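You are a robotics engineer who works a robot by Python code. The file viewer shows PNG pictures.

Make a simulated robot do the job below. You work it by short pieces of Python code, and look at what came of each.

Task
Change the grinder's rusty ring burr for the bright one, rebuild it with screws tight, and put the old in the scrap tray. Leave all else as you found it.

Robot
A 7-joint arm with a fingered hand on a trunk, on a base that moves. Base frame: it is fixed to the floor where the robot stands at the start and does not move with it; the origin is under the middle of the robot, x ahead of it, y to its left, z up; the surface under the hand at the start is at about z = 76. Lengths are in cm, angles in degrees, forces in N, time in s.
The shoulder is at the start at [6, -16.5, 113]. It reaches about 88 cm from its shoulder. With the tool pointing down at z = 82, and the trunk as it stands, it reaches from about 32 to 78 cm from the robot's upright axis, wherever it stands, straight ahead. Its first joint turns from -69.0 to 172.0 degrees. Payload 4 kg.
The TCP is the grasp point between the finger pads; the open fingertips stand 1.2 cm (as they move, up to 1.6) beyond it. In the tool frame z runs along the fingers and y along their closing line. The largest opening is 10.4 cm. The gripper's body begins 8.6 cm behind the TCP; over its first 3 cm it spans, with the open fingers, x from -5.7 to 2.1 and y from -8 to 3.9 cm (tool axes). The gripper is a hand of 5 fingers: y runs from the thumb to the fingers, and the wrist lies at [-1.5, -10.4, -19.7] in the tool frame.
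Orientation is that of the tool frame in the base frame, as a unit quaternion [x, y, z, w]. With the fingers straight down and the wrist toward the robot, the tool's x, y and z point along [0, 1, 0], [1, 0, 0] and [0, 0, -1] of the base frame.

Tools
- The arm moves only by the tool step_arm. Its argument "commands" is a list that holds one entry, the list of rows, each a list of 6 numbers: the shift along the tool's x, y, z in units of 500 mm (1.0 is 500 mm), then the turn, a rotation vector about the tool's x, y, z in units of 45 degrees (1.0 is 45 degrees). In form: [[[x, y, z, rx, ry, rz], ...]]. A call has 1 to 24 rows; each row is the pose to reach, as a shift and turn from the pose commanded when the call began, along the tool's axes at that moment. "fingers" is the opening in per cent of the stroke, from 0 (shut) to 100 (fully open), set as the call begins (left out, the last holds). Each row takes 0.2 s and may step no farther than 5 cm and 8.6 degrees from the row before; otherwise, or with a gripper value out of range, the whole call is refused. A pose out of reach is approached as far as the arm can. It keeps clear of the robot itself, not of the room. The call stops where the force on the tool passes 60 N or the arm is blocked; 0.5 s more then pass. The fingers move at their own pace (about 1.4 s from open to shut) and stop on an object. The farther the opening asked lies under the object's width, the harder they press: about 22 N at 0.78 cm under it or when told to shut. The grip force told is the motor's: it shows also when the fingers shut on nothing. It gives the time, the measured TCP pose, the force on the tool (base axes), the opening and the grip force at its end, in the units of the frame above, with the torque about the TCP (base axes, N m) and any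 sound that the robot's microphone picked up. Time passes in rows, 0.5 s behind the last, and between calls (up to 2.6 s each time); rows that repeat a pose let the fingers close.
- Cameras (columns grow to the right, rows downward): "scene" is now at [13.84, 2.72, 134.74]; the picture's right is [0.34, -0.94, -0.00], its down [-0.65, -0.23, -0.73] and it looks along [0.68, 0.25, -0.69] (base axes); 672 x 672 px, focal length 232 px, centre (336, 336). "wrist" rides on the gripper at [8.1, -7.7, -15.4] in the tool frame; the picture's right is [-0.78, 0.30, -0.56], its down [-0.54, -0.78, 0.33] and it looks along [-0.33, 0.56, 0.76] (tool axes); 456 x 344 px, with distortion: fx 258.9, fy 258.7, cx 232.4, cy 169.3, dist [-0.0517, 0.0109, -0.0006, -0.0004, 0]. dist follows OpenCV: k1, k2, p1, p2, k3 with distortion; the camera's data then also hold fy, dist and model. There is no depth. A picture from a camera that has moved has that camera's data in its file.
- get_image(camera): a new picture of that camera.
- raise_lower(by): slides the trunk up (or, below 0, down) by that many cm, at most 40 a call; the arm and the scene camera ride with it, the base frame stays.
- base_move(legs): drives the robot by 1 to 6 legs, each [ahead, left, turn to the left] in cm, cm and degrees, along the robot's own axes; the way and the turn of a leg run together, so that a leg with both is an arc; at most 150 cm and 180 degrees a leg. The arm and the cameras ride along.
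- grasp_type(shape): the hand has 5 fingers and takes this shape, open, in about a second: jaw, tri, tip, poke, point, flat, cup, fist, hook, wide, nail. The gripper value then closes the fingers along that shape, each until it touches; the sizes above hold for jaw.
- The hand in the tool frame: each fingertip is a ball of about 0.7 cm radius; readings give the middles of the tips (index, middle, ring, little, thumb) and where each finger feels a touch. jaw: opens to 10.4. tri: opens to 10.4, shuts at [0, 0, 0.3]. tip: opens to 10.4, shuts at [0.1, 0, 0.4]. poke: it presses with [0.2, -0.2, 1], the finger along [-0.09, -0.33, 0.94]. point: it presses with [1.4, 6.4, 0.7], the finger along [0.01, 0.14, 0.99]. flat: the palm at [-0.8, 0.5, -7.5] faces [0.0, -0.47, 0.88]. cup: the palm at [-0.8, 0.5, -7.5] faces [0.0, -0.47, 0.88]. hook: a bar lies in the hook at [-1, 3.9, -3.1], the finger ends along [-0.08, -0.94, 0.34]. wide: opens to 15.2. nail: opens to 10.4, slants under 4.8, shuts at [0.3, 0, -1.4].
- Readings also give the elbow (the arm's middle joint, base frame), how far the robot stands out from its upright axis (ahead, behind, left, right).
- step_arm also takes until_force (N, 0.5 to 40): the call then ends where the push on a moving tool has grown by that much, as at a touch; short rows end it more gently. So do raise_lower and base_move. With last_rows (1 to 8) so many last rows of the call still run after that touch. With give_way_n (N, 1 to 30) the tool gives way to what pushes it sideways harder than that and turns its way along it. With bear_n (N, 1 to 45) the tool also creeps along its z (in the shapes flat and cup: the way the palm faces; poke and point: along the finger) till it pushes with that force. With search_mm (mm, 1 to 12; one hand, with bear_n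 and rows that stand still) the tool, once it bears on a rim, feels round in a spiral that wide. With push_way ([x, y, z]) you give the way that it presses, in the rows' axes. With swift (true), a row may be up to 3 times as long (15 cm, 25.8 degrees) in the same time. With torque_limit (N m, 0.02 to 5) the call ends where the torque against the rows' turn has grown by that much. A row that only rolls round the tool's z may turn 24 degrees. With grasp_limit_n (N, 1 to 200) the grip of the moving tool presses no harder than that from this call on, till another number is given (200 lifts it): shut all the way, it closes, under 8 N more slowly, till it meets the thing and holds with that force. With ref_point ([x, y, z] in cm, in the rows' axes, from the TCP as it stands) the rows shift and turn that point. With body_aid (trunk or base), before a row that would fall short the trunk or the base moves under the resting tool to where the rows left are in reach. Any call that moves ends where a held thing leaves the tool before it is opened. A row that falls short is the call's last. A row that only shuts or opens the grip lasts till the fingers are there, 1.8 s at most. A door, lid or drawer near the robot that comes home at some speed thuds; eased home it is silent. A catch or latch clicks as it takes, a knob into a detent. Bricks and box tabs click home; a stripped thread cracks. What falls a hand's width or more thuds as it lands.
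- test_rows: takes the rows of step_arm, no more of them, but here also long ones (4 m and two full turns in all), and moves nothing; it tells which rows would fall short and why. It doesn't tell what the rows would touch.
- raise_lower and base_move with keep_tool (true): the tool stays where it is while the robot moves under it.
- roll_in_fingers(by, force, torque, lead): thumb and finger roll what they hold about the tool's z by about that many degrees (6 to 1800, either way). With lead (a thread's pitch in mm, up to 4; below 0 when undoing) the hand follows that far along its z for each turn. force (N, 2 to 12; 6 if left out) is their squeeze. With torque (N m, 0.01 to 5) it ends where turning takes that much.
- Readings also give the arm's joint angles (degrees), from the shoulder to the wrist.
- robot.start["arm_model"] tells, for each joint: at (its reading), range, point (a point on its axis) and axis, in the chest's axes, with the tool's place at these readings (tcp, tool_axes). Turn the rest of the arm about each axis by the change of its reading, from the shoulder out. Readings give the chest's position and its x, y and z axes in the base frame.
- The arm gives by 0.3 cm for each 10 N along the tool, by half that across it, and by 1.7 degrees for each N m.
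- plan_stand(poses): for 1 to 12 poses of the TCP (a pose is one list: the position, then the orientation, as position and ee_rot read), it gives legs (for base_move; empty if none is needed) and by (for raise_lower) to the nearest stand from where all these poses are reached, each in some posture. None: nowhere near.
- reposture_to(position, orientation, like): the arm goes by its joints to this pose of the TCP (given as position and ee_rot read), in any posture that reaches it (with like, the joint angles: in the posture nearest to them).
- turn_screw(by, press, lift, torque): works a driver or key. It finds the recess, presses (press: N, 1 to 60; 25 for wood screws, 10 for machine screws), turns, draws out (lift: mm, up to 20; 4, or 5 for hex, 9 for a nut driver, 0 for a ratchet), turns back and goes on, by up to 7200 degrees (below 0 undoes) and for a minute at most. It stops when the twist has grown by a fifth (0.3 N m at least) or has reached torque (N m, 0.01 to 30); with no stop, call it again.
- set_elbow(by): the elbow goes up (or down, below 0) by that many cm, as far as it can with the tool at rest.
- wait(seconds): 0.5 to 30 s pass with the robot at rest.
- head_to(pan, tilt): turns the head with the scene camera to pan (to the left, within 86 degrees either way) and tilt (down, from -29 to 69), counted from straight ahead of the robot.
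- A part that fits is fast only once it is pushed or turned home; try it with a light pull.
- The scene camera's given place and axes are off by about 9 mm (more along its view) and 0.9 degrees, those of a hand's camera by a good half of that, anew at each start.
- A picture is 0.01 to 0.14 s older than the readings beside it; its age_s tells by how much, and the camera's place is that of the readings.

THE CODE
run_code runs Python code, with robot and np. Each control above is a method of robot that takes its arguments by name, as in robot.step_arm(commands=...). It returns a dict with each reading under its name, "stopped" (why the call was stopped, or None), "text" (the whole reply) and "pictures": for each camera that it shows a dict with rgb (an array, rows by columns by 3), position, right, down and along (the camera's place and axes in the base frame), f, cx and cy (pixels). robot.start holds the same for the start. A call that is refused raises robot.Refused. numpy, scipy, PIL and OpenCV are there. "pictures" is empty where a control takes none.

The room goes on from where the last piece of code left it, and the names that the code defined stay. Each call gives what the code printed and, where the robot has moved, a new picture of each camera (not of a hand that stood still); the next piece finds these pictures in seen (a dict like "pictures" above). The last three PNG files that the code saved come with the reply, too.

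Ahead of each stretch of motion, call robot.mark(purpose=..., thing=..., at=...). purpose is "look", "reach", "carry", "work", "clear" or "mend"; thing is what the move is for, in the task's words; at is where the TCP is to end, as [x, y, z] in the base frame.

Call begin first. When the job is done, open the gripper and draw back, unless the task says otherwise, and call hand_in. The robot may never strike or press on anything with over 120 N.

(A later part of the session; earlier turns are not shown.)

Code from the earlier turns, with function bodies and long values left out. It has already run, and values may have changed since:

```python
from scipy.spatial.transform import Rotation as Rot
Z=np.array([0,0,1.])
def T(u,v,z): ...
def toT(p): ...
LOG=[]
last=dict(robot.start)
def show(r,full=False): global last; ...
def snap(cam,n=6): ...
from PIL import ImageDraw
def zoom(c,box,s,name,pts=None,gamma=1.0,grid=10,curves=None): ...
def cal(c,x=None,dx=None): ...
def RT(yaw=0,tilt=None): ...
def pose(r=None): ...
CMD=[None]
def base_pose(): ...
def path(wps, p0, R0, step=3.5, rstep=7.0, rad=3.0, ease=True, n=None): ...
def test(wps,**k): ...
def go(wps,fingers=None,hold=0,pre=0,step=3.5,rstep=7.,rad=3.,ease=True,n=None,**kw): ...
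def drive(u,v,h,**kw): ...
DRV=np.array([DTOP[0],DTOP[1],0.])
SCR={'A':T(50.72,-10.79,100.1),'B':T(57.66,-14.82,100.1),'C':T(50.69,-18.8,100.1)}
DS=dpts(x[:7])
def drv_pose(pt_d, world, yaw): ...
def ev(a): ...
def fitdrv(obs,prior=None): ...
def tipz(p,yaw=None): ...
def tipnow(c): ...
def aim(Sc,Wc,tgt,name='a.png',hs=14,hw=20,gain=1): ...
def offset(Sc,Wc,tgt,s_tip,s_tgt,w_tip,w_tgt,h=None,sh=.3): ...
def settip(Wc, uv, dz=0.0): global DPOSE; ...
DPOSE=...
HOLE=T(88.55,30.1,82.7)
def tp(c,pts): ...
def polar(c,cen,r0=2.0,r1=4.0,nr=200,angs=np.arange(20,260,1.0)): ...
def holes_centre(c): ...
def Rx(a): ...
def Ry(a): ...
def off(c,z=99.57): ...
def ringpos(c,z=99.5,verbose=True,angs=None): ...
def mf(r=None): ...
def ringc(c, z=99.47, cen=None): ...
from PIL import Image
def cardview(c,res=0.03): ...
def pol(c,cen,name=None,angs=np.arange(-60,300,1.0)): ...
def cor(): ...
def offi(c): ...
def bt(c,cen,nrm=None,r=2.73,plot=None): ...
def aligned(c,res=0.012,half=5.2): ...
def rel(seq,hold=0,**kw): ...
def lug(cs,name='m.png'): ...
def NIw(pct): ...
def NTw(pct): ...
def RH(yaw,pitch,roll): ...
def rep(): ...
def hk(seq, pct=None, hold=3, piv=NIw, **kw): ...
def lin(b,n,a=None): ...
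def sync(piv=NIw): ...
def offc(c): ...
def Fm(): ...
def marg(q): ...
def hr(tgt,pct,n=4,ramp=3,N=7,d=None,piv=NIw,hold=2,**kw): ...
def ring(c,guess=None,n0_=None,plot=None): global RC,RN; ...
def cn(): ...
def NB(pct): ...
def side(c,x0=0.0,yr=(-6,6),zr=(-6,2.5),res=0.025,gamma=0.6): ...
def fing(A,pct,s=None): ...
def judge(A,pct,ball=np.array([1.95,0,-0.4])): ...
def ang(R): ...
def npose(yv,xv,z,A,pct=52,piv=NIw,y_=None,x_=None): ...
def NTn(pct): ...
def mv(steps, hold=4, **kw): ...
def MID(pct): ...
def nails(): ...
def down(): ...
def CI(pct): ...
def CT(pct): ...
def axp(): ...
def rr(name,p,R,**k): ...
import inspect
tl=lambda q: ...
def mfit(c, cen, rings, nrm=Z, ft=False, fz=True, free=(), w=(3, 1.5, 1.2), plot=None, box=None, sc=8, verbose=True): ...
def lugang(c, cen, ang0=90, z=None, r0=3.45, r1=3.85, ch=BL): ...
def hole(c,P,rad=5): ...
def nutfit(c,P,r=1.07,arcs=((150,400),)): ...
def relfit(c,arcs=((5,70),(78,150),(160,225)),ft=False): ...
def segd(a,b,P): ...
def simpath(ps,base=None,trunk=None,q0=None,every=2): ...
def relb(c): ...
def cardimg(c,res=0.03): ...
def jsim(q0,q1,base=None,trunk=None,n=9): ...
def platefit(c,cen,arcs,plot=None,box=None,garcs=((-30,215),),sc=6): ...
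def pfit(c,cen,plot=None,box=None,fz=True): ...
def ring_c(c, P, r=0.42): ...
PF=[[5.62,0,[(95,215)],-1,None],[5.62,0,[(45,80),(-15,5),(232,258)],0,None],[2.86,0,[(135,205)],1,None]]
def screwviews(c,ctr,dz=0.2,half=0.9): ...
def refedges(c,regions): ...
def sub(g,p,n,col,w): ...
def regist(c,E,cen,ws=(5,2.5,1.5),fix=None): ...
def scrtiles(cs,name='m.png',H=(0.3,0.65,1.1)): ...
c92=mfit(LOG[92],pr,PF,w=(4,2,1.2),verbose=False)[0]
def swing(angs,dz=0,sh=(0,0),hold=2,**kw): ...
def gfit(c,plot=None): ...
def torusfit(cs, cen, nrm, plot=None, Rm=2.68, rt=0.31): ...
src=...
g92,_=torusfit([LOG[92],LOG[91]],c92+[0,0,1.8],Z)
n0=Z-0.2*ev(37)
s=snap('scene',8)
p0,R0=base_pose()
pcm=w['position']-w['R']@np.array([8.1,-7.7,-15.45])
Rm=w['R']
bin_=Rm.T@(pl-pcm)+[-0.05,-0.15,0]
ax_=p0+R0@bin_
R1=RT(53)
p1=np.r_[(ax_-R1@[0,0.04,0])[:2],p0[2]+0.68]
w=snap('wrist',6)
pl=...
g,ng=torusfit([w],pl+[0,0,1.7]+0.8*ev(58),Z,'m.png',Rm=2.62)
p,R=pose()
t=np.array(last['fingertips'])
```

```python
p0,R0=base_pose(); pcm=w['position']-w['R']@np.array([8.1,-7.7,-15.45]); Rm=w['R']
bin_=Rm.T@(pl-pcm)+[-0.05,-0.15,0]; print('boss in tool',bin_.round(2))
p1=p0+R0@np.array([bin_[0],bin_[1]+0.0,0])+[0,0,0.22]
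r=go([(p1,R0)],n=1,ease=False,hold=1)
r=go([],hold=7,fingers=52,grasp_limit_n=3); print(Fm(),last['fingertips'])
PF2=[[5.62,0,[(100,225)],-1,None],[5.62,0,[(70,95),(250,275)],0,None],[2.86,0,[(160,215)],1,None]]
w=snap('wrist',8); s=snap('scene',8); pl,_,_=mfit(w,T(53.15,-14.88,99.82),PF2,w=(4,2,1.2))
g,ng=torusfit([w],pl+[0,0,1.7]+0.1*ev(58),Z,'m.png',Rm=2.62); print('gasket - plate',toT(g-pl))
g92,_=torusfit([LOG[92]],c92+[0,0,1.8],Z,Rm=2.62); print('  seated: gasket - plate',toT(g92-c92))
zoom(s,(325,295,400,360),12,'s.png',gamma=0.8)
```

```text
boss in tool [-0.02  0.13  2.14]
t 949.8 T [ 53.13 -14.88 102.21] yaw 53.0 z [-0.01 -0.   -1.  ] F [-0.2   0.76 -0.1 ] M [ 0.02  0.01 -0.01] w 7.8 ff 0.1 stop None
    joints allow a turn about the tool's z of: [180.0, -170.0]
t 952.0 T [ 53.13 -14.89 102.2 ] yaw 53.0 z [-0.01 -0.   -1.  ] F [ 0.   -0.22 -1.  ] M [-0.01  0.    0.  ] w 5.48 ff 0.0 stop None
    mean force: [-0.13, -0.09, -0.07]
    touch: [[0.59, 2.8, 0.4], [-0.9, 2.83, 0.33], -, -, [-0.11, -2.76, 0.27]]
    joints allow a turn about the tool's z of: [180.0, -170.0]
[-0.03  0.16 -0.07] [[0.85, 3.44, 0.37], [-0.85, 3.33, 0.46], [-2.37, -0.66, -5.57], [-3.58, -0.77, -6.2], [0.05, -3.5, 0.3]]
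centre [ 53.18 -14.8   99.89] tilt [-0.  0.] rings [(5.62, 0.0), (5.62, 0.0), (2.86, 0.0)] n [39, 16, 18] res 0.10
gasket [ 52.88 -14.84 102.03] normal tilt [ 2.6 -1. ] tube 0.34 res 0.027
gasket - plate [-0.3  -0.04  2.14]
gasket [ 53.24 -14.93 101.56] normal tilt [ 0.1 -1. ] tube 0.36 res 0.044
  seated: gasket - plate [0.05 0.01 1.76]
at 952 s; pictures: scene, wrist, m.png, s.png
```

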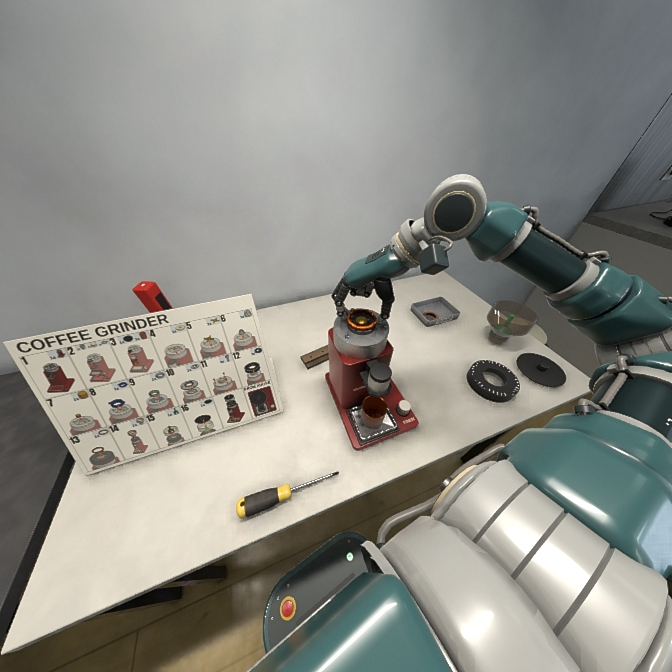

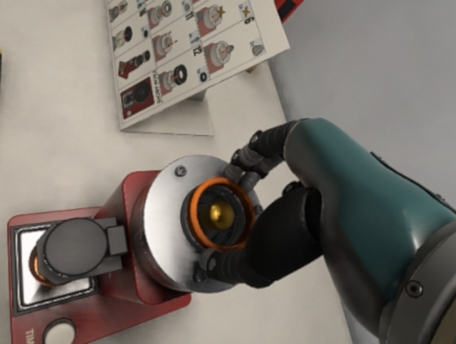

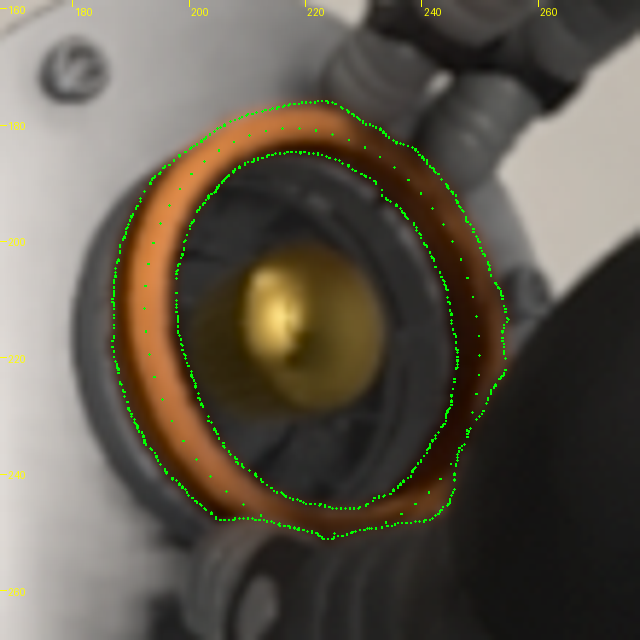

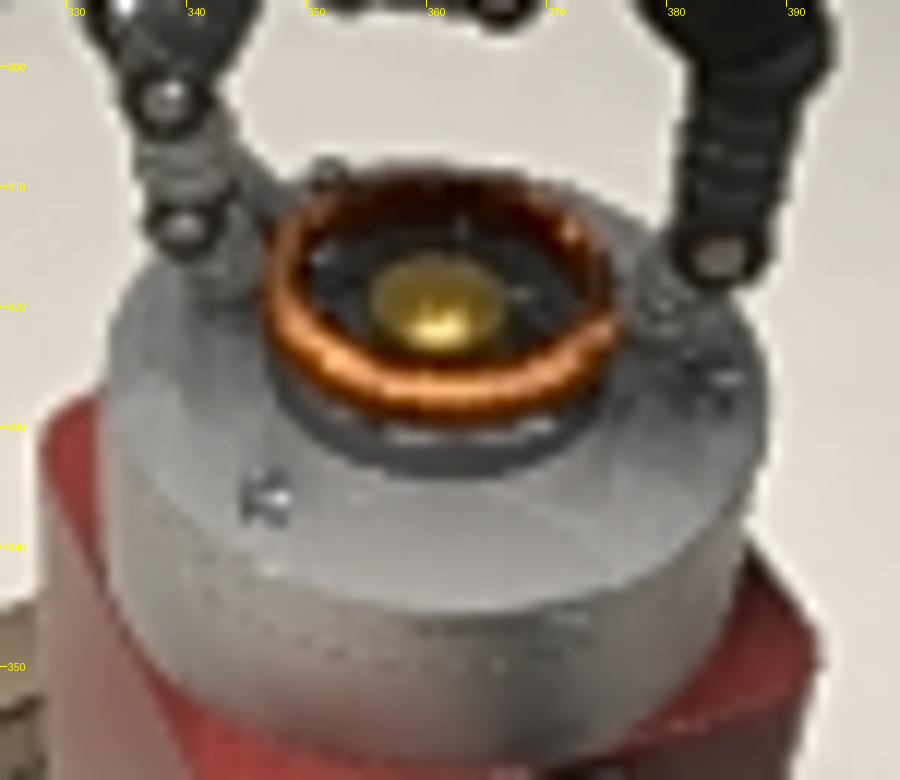

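```python
def gk(w,s,PFx=PF2,plot=None):
    pl,_,_=mfit(w,T(53.15,-14.88,99.82),PFx,w=(4,2,1.2),verbose=False)
    g,ng=torusfit([w],pl+[0,0,1.76],Z,Rm=2.62,plot=plot); o=cal(w)['position']; gw=o+(g-o)*(pl[2]+1.76-o[2])/(g[2]-o[2])
    ps_,_,_=mfit(s,pl,[[5.62,0,[(60,110),(250,330)],0,None],[2.86,0,[(115,215)],1,None]],w=(3,1.5,1),fz=False,verbose=False)
    g2,ng2=torusfit([s],ps_+[0,0,1.76],Z,Rm=2.62); o2=cal(s)['position']; gs=o2+(g2-o2)*(ps_[2]+1.76-o2[2])/(g2[2]-o2[2])
    print('  wrist',toT(gw-pl),'ray',toT((g-o)/(o-g)[2]),' scene',toT(gs-ps_),'ray',toT((g2-o2)/(o2-g2)[2]))
gk(w,s); gk(LOG[92],LOG[91],PF)
```

```text
gasket [ 52.88 -14.84 102.02] normal tilt [ 2.6 -0.9] tube 0.34 res 0.028
gasket [ 52.44 -14.58 101.9 ] normal tilt [ 1.5 -1.1] tube 0.36 res 0.050
  wrist [-0.05 -0.    1.76] ray [ 0.68  0.09 -1.  ]  scene [-0.3   0.19  1.76] ray [ 1.01 -0.55 -1.  ]
gasket [ 53.24 -14.93 101.56] normal tilt [ 0.1 -1. ] tube 0.36 res 0.044
gasket [ 53.27 -14.9  101.06] normal tilt [0.9 0. ] tube 0.34 res 0.056
  wrist [0.05 0.01 1.76] ray [ 0.63 -0.12 -1.  ]  scene [-0.15  0.15  1.76] ray [ 0.77 -0.43 -1.  ]
at 952 s; pictures: none, as the robot has not moved
```

```python
p0,R0=base_pose(); p1=p0+T(0.11,-0.01,-0.03)
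r=go([(p1,R0)],n=1,ease=False,hold=1)
robot.mark(purpose='clear',thing='gasket',at=[float(x) for x in p1+[0,0,2.5]])
r=go([(p1+[0,0,2.5],R0)],pre=3,n=4,hold=1,fingers=70,grasp_limit_n=200)
w=snap('wrist',8); s=snap('scene',8); gk(w,s,[[5.62,0,[(100,225)],-1,None],[5.62,0,[(20,95),(250,275)],0,None],[2.86,0,[(160,215)],1,None]],'m.png')
zoom(s,(325,295,400,360),12,'s.png',gamma=0.8); zoom(w,(120,145,270,300),6,'w.png',gamma=0.7)
```

```text
t 952.7 T [ 53.33 -14.87 102.39] yaw 53.0 z [-0.01 -0.   -1.  ] F [-0.59  0.39 -0.2 ] M [ 0.02 -0.02 -0.02] w 5.43 ff 0.0 stop None
    touch: [[0.75, 2.88, 0.4], [-0.78, 2.77, 0.38], -, -, [-0.09, -2.77, 0.3]]
    joints allow a turn about the tool's z of: [180.0, -170.0]
t 954.9 T [ 53.11 -14.92 104.62] yaw 53.0 z [-0. -0. -1.] F [0.17 0.59 0.7 ] M [-0.03  0.01  0.01] w 7.45 ff 0.0 stop None
    joints allow a turn about the tool's z of: [180.0, -160.0]
gasket [ 53.09 -14.85 101.79] normal tilt [ 3.1 -1.4] tube 0.35 res 0.032
gasket [ 52.97 -14.78 101.46] normal tilt [ 0.9 -0.8] tube 0.35 res 0.061
  wrist [0.11 0.01 1.76] ray [ 0.6   0.08 -1.  ]  scene [-0.19  0.18  1.76] ray [ 1.02 -0.55 -1.  ]
at 955 s; pictures: scene, wrist, m.png, s.png, w.png
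```

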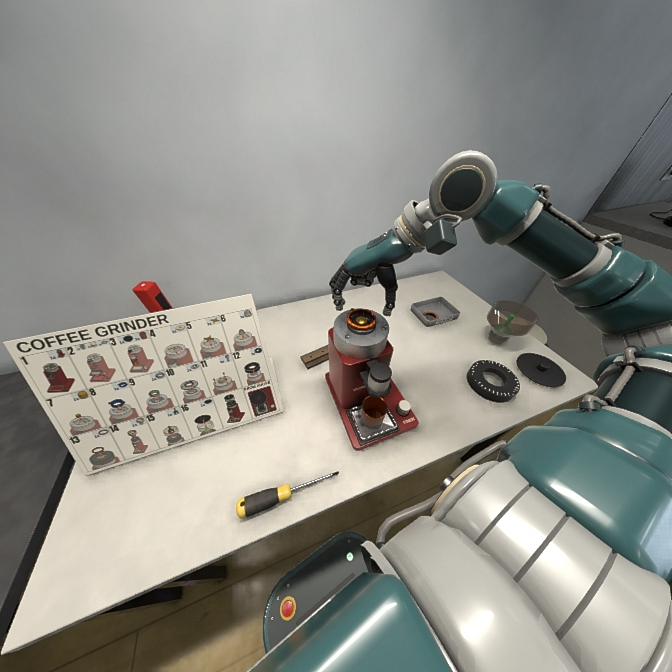

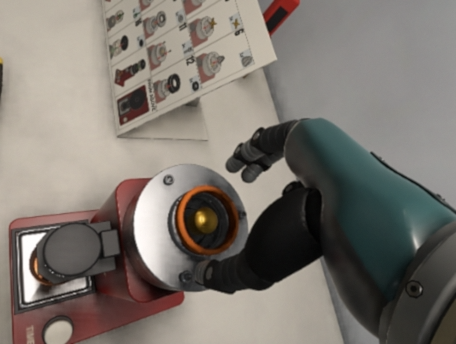

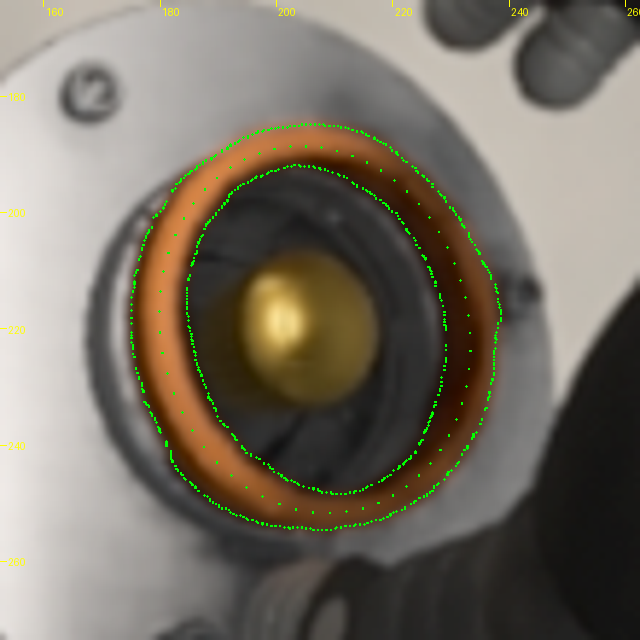

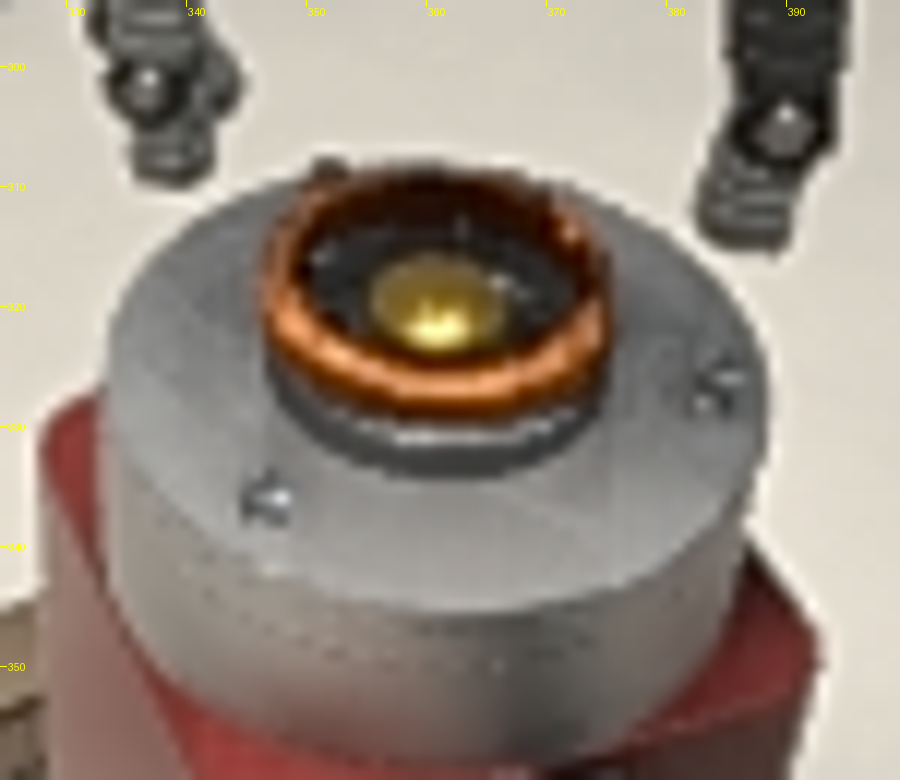

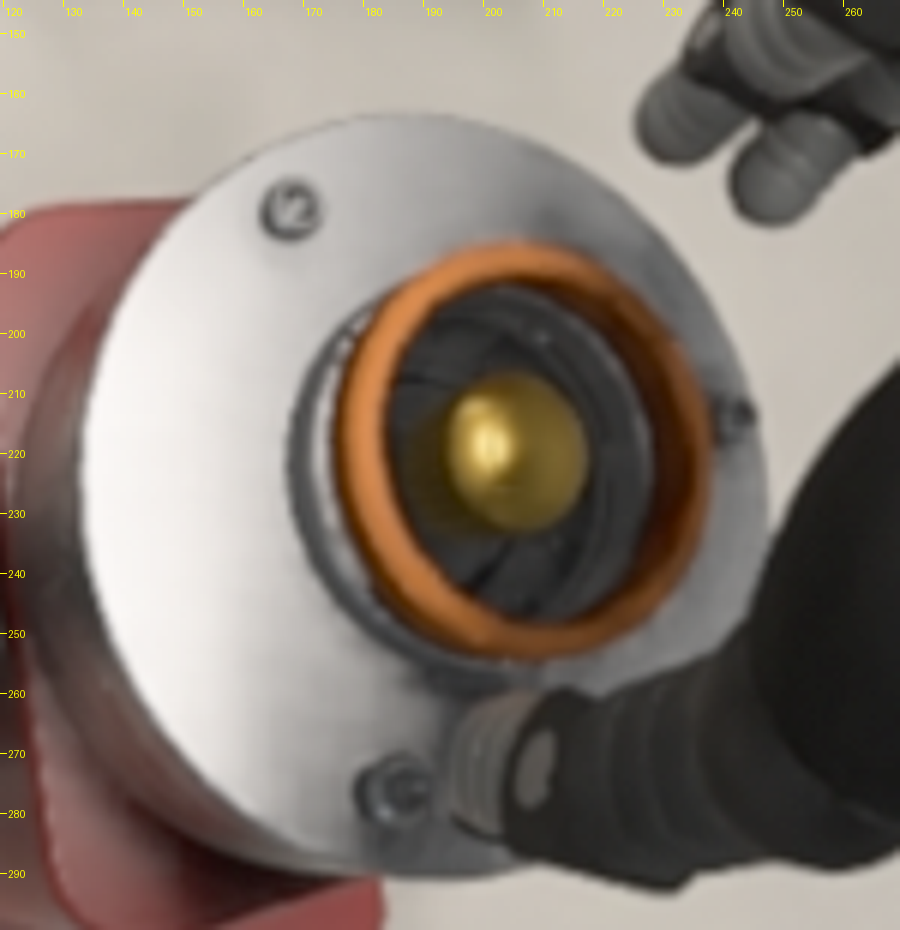

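```python
WSC=w; SSC=s
pl,_,_=mfit(w,T(53.15,-14.88,99.82),[[5.62,0,[(100,225)],-1,None],[5.62,0,[(20,95),(250,275)],0,None],[2.86,0,[(160,215)],1,None]],w=(4,2,1.2)); PLS=pl
scrtiles([(w,pl)])
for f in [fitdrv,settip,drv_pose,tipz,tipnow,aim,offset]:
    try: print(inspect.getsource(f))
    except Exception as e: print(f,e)
print('DS',DS); print('DPOSE',DPOSE); print('SCR',[toT(q) for q in (SCR.values() if isinstance(SCR,dict) else SCR)]); print(toT(DRV),toT(HOLE))
for i in range(10,90):
    c=LOG[i]
    if c['cam']=='wrist': print(i,c['rd']['clock'],c['rd']['shape'],toT(c['tcp']),ang(c['R']).round(0),c['rd']['gripper_width'],c['rd']['finger_force'],np.round(c['rd']['joint angles']),round(c['rd']['chest position'][2]),toT([*c['rd']['robot x, y, heading'][:2],0])[:2].round(0),round(c['rd']['robot x, y, heading'][2]-25.3))
```

```text
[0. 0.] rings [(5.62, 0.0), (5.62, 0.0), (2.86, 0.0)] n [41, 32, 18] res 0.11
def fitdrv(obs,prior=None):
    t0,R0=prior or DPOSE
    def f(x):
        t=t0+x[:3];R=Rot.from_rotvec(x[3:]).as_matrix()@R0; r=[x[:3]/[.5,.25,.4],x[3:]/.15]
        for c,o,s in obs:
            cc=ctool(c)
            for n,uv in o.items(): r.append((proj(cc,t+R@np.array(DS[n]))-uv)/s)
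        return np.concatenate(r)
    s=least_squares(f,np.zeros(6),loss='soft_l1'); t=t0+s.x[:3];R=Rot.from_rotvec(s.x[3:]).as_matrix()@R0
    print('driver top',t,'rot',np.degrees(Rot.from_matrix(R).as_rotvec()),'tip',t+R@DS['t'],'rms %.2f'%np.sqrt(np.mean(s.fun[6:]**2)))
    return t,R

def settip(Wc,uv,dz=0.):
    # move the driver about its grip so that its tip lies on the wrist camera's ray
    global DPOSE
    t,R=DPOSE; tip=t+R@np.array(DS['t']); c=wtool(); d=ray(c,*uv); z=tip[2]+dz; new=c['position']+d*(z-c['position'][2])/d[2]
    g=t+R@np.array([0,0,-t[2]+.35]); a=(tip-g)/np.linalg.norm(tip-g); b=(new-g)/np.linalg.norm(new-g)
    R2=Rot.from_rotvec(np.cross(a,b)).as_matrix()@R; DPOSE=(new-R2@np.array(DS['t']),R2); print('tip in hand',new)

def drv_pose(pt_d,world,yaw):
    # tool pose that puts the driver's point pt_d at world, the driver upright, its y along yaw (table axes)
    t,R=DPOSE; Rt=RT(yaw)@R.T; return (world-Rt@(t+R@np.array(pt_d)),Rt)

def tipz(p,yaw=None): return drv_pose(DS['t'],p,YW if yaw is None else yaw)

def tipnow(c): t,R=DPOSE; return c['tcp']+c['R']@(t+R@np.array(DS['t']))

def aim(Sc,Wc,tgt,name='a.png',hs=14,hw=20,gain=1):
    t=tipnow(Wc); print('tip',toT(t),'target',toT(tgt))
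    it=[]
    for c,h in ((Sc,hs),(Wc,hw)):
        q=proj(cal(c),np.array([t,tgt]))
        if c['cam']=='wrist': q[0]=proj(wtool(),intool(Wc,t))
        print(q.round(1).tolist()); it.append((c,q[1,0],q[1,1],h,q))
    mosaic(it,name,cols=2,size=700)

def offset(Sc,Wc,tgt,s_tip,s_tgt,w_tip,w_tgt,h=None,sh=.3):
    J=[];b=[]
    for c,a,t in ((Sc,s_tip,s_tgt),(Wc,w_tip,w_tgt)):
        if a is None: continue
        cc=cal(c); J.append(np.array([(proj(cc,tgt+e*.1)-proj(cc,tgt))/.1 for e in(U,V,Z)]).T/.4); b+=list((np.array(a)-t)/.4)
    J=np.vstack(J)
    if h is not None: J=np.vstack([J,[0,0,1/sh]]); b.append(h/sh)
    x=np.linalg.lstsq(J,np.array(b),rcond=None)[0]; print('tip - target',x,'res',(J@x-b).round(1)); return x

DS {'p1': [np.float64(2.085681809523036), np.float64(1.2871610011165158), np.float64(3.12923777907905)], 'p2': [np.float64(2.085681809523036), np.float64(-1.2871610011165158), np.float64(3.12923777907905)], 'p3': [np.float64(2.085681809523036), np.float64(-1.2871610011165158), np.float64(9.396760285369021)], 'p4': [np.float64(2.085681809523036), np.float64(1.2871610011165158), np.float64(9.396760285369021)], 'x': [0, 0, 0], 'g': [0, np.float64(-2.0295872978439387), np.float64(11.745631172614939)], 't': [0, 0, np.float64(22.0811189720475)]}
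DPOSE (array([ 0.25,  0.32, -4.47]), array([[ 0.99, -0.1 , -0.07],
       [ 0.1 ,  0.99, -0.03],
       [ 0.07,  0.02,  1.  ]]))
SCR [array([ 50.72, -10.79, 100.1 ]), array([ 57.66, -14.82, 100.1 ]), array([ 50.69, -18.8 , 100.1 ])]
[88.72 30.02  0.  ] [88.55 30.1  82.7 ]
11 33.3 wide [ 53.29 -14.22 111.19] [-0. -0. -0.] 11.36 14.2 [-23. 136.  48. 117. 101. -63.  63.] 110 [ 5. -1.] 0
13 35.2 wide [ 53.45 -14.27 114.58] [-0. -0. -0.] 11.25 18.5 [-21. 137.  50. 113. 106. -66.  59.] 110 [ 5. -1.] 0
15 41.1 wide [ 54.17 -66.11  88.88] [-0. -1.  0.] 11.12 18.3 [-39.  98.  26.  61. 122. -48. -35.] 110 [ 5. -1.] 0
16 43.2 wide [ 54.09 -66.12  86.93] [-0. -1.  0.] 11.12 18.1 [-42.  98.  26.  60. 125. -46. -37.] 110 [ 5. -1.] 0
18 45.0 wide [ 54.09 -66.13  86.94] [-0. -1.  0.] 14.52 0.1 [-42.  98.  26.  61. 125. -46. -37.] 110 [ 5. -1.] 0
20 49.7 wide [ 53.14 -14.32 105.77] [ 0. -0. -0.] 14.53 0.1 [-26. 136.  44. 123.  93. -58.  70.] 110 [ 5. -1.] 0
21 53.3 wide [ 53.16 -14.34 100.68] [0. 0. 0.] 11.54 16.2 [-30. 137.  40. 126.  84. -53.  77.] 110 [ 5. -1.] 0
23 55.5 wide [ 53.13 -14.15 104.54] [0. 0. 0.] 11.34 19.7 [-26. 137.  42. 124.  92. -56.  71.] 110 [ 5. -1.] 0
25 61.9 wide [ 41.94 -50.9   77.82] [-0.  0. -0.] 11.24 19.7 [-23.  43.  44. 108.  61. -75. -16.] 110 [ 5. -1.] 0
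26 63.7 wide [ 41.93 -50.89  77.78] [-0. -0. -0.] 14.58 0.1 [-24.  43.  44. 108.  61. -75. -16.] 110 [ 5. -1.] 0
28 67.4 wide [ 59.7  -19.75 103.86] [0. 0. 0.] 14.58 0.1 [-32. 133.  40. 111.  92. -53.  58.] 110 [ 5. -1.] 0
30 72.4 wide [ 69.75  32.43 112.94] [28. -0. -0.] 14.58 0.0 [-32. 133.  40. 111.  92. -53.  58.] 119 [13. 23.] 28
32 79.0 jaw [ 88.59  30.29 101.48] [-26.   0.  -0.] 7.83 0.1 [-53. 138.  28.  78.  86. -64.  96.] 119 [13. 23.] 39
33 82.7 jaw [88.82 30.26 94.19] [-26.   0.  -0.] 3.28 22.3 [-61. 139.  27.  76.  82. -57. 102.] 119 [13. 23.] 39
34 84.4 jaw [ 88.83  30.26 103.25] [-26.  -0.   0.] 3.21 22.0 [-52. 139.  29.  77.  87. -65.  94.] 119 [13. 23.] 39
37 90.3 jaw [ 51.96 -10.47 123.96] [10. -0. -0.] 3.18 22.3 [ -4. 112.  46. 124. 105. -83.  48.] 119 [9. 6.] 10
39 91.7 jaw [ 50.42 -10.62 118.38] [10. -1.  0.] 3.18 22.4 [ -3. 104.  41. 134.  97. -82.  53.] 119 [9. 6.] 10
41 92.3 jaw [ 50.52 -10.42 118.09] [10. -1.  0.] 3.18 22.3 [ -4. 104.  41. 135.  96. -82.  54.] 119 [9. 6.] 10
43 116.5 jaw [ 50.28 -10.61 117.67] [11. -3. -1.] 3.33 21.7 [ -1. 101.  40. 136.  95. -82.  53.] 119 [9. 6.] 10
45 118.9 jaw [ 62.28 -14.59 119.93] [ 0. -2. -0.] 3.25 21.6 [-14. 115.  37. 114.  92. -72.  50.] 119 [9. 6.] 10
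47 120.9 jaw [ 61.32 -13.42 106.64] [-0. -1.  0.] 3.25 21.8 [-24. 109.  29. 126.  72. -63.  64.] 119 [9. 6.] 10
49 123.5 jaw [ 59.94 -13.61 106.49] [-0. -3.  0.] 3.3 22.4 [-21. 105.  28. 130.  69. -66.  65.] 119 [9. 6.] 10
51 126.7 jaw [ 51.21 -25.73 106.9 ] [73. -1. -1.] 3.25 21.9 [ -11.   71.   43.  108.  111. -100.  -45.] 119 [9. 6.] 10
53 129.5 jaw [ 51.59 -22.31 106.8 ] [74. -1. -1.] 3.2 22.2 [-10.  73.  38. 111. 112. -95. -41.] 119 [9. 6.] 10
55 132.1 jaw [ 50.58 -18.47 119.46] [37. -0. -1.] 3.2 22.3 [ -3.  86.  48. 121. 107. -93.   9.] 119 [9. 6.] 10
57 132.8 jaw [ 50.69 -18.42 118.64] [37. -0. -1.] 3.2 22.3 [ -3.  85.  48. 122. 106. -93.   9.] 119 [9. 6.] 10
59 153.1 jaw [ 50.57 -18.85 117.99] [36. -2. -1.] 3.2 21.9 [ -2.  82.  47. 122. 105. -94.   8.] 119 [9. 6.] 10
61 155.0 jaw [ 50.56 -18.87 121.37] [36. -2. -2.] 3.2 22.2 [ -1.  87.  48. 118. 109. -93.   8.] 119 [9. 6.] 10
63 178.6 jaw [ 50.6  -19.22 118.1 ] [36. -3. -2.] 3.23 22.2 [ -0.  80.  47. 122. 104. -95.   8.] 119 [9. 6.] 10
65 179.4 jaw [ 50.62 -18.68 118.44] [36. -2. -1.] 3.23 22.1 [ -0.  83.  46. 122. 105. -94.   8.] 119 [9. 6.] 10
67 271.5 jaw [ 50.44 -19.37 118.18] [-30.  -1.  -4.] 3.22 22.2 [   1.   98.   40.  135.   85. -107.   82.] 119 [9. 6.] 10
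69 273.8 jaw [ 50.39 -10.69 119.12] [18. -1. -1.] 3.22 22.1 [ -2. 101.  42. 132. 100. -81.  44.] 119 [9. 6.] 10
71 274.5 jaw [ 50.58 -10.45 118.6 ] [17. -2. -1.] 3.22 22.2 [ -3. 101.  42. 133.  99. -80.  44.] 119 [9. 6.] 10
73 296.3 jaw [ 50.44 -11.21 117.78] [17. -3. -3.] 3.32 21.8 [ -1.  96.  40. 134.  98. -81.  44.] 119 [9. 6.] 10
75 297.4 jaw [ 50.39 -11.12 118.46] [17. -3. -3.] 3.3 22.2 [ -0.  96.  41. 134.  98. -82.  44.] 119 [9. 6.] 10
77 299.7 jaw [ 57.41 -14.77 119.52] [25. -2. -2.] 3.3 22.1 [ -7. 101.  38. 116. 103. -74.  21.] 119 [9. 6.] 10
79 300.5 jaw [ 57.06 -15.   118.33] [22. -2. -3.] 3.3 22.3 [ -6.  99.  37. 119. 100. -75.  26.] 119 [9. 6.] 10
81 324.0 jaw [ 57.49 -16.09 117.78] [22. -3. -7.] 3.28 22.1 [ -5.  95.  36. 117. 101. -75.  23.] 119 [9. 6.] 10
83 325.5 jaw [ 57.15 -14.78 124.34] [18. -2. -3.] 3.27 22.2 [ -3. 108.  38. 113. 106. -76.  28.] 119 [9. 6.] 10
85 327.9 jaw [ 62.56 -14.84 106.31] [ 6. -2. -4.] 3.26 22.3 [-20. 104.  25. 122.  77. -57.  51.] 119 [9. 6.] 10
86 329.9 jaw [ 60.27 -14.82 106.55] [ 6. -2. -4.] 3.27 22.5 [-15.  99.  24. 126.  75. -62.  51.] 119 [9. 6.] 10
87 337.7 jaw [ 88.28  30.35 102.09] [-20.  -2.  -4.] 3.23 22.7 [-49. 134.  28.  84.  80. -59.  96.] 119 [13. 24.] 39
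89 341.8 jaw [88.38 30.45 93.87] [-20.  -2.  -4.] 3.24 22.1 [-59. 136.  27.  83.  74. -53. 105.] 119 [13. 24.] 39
at 955 s; pictures: m.png
```

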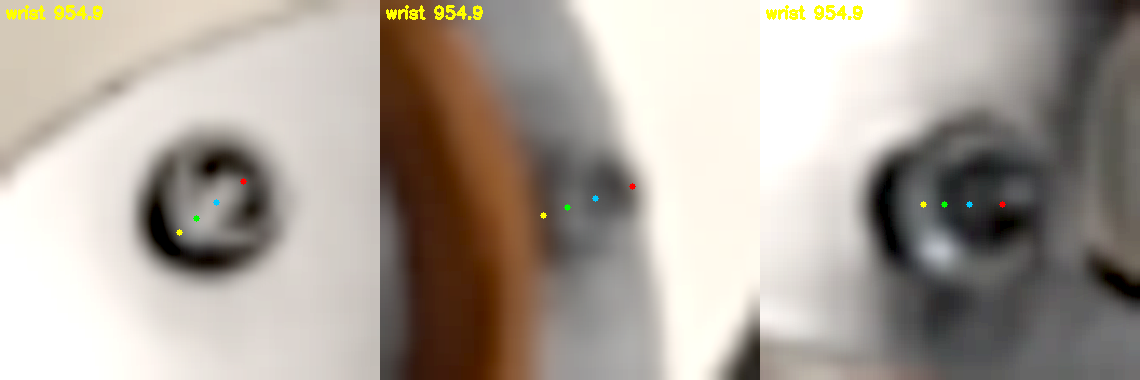

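```python
def sheet(ids,name,box=(0,0,456,344),sc=1.15,cols=3):
    ims=[]
    for i in ids:
        c=LOG[i] if isinstance(i,int) else i
        zoom(c,box,sc,'/tmp/_t.bmp',gamma=0.8,grid=50 if sc<2 else 20); im=Image.open('/tmp/_t.bmp').copy(); ImageDraw.Draw(im).text((30,30),'%s %s'%(i if isinstance(i,int) else '',c['rd']['clock']),fill=(0,255,0)); ims.append(im)
    W,H=ims[0].size; M=Image.new('RGB',(W*cols,H*(-(-len(ims)//cols))))
    for k,im in enumerate(ims): M.paste(im,((k%cols)*W,(k//cols)*H))
    M.save(name)
sheet([32,33,34,39,41,43,57,79,89],'m.png')
print([(i,LOG[i]['cam'],LOG[i]['rd']['clock'],LOG[i]['rd']['head pan, tilt']) for i in (35,36,38,40,42,56,78)])
sheet([40,42,56,58,78,80],'s.png',box=(300,200,460,400),sc=3)
```

```text
[(35, 'scene', 84.4, [-29.9, 45.0]), (36, 'scene', 90.3, [-29.9, 45.0]), (38, 'scene', 91.7, [-29.9, 45.0]), (40, 'scene', 92.3, [-29.9, 45.0]), (42, 'scene', 116.5, [-29.9, 45.0]), (56, 'scene', 132.8, [-29.9, 45.0]), (78, 'scene', 300.5, [-29.9, 45.0])]
at 955 s; pictures: m.png, s.png
```

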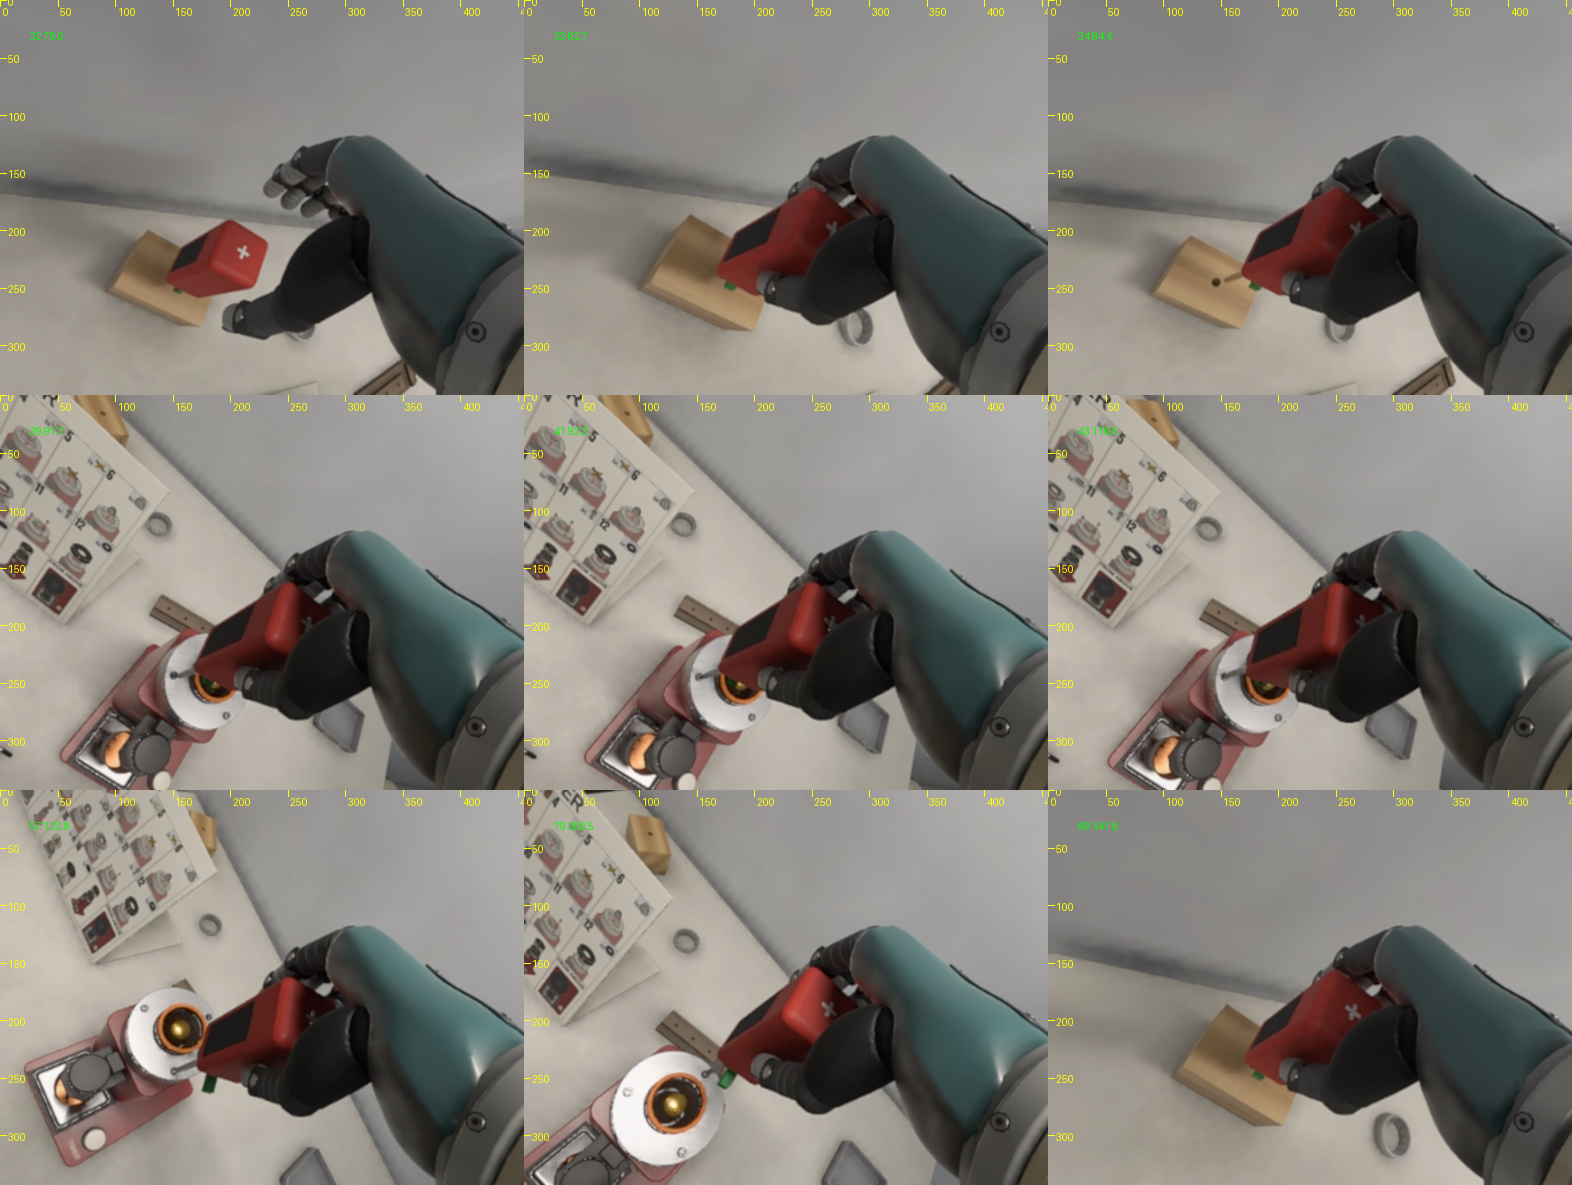

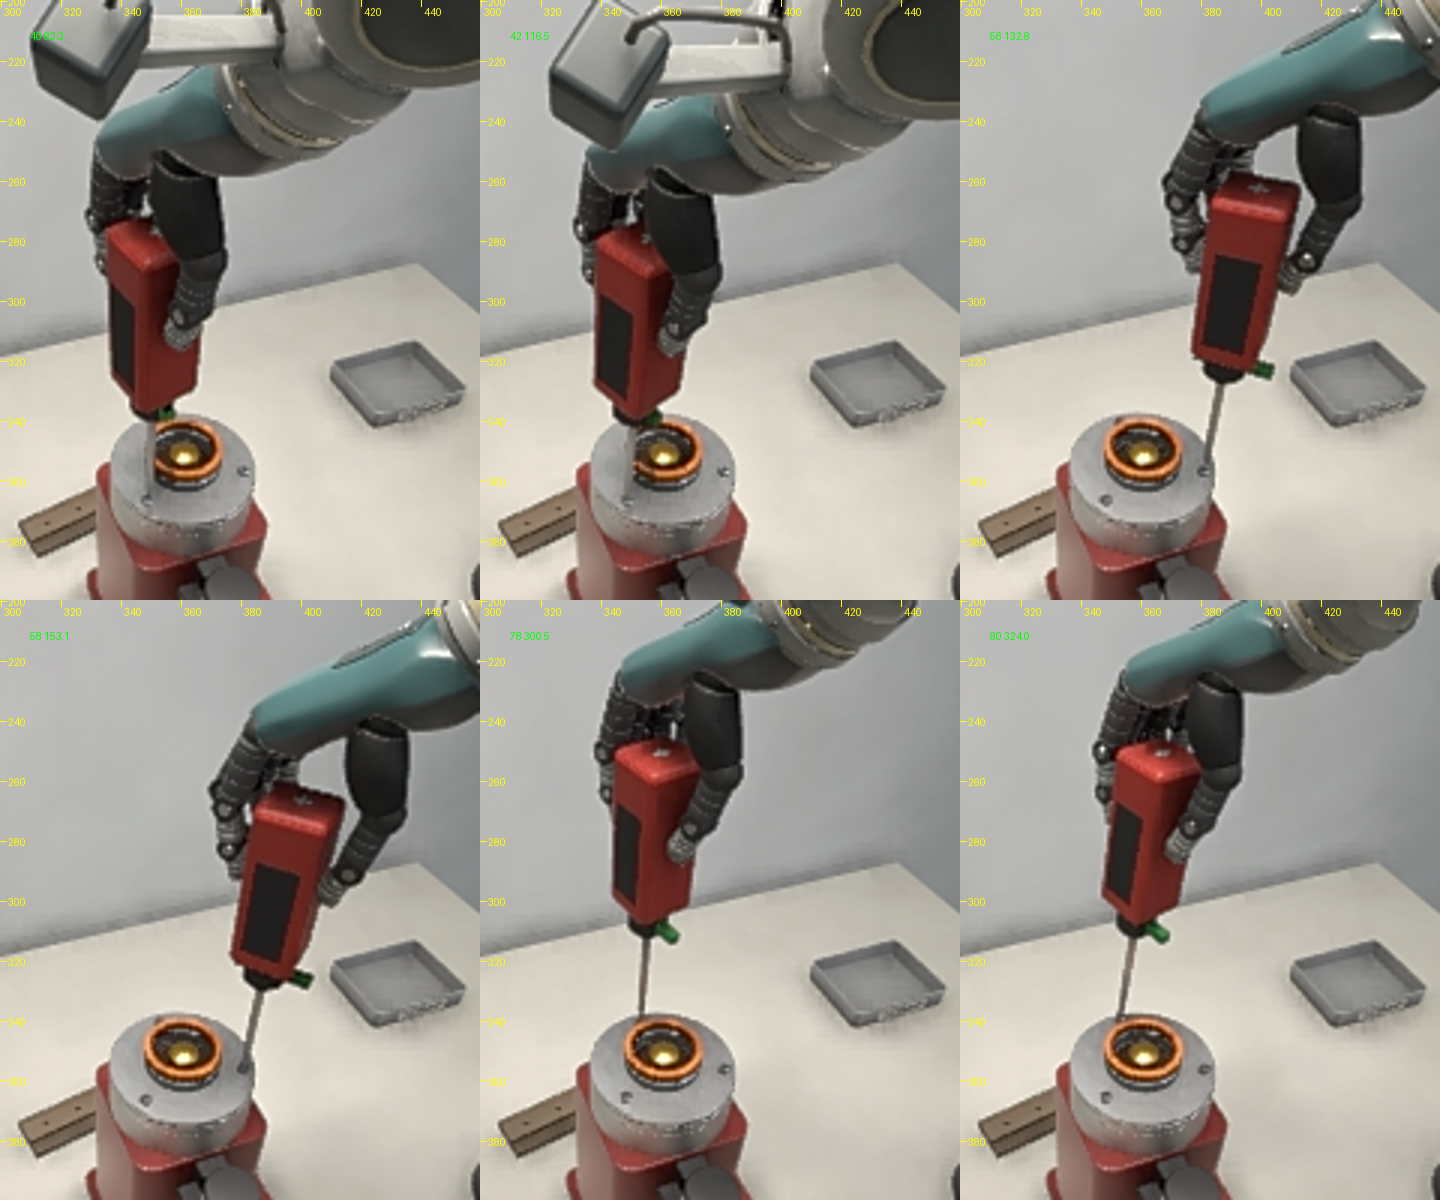

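```python
OBS={'c%d'%v:np.array([68.6,v,102.3]) for v in (5,12,19,26)}; OBS['nut']=np.array([53,-14.8,102.])
x,y,hd=last['robot x, y, heading']; o=np.array([x,y,0]); p,R=pose(); b=(12.6,23.3,39)
Rz_=Rot.from_euler('z',b[2]+25.3-hd,degrees=True).as_matrix(); pa=Rz_@(p+[0,0,9.3]-o)+T(b[0],b[1],0); Ra_=Rz_@R
q=simpath(path([(T(78,29.5,114),RT(0)),(T(87.5,30.1,106),RT(-26)),(T(88.7,30.2,101.5),RT(-26)),(T(88.8,30.25,94.2),RT(-26))],pa,Ra_),base=b,trunk=119,every=2)
```

```text
[ 61.7  26.9 113.9] e 0.0 [-15.  91.  43. 119. 110. -76.  -7.] el [ 50. -11. 121.] wr [ 61.  16. 134.] cam [ 52.  20. 130.] {'c5': 27.9, 'c12': 29.4, 'c19': 31.4, 'c26': 33.6, 'nut': 19.4}
[ 64.3  27.3 113.9] e 0.0 [-16.  93.  42. 118. 103. -74.   5.] el [ 50. -10. 122.] wr [ 62.  17. 134.] cam [ 53.  23. 130.] {'c5': 28.2, 'c12': 29.6, 'c19': 31.3, 'c26': 33.3, 'nut': 20.5}
[ 67.1  27.8 113.9] e 0.0 [-17.  97.  40. 117.  95. -72.  19.] el [ 51. -10. 124.] wr [ 62.  19. 134.] cam [ 55.  26. 130.] {'c5': 28.9, 'c12': 30.0, 'c19': 31.3, 'c26': 32.9, 'nut': 22.5}
[ 69.9  28.2 114. ] e 0.0 [-19. 102.  39. 115.  89. -71.  34.] el [ 51.  -9. 126.] wr [ 63.  20. 134.] cam [ 58.  30. 130.] {'c5': 29.9, 'c12': 30.5, 'c19': 31.3, 'c26': 32.4, 'nut': 25.3}
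[ 72.7  28.7 114. ] e 0.0 [-23. 108.  38. 112.  84. -71.  49.] el [ 52.  -7. 129.] wr [ 64.  23. 134.] cam [ 62.  33. 130.] {'c5': 31.2, 'c12': 31.2, 'c19': 31.4, 'c26': 31.9, 'nut': 28.7}
[ 75.6  29.1 114. ] e 0.0 [-27. 115.  37. 107.  82. -72.  63.] el [ 53.  -4. 132.] wr [ 66.  26. 134.] cam [ 66.  36. 130.] {'c5': 32.5, 'c12': 32.0, 'c19': 31.6, 'c26': 31.6, 'nut': 32.3}
[ 78.8  29.5 113.2] e 0.0 [-32. 122.  37. 100.  81. -74.  75.] el [ 54.  -0. 134.] wr [ 68.  28. 133.] cam [ 71.  38. 129.] {'c5': 33.3, 'c12': 32.2, 'c19': 31.3, 'c26': 30.7, 'nut': 35.6}
[ 83.7  29.9 109.2] e 0.0 [-43. 129.  36.  89.  81. -72.  86.] el [ 56.   5. 134.] wr [ 73.  31. 129.] cam [ 78.  40. 126.] {'c5': 32.2, 'c12': 30.2, 'c19': 28.6, 'c26': 27.4, 'nut': 38.0}
[ 87.8  30.1 104.3] e 0.0 [-54. 135.  36.  77.  82. -70.  92.] el [ 58.   9. 133.] wr [ 78.  33. 124.] cam [ 84.  41. 121.] {'c5': 30.3, 'c12': 27.6, 'c19': 25.5, 'c26': 24.1, 'nut': 39.3}
[88.8 30.2 97.6] e 0.0 [-61. 136.  35.  75.  80. -64.  97.] el [ 59.  11. 130.] wr [ 79.  33. 117.] cam [ 85.  42. 114.] {'c5': 27.0, 'c12': 23.6, 'c19': 20.7, 'c26': 18.8, 'nut': 38.4}
[88.8 30.2 94.2] e 0.0 [-64. 138.  31.  74.  81. -59. 100.] el [ 60.  12. 129.] wr [ 79.  33. 114.] cam [ 85.  42. 111.] {'c5': 26.1, 'c12': 22.0, 'c19': 18.6, 'c26': 16.3, 'nut': 38.9}
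at 955 s; pictures: none, as the robot has not moved
```

```python
robot.mark(purpose='reach',thing='electric screwdriver',at=[float(x) for x in T(88.8,30.25,94.2)])
r=show(robot.raise_lower(by=9.2)); CMD[0]=None
drive(12.6,23.3,40)
r=show(robot.grasp_type(shape='jaw')); CMD[0]=None
W_=[(T(78,29.5,113.5),RT(0)),(T(87.5,30.1,106),RT(-26)),(T(88.65,30.25,101.5),RT(-26))]
test(W_)
r=go(W_,fingers=75,hold=1); print(last['joint angles'],toT(last['elbow']),last['chest position'])
w=snap('wrist',8); s=snap('scene',4)
sheet([w,32],'m.png',box=(90,150,270,310),sc=4.4,cols=2)
```

```text
t 956.7 T [ 53.1  -14.93 113.95] yaw 53.0 z [-0. -0. -1.] F [-0.08 -0.4  -0.9 ] M [ 0.02  0.01 -0.01] w 7.45 ff 0.0 stop None
t 959.0 T [ 60.51  27.56 113.95] yaw 83.3 z [-0.   -0.01 -1.  ] F [-1.03 -0.07 -0.4 ] M [0.03 0.01 0.02] w 7.45 ff 0.0 stop None
base [12.09 22.91] 40.2
t 959.9 T [ 60.51  27.54 113.95] yaw 83.3 z [-0.   -0.01 -1.  ] F [ 0.1  -0.27 -0.3 ] M [-0.    0.01  0.  ] w 9.69 ff 0.1 stop None
19 every row is in reach
fingertips at the last pose, as now bent (base frame): [[73.2, 65.9, 101.2], [73.2, 64.2, 101.1], [73.2, 62.5, 101.5], [72.8, 61.0, 103.3], [61.3, 65.4, 101.3]]
t 965.2 T [ 88.96  30.46 101.5 ] yaw -26.0 z [ 0.  0. -1.] F [-0.62 -0.15  0.1 ] M [0.02 0.02 0.  ] w 7.82 ff 0.0 stop None
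    joints allow a turn about the tool's z of: [40.0, -110.0]
[-55.7, 134.1, 35.2, 76.0, 81.2, -68.2, 94.2] [ 58.84  10.06 131.19] [1.54, 26.4, 118.78]
at 965 s; pictures: scene, wrist, m.png
```

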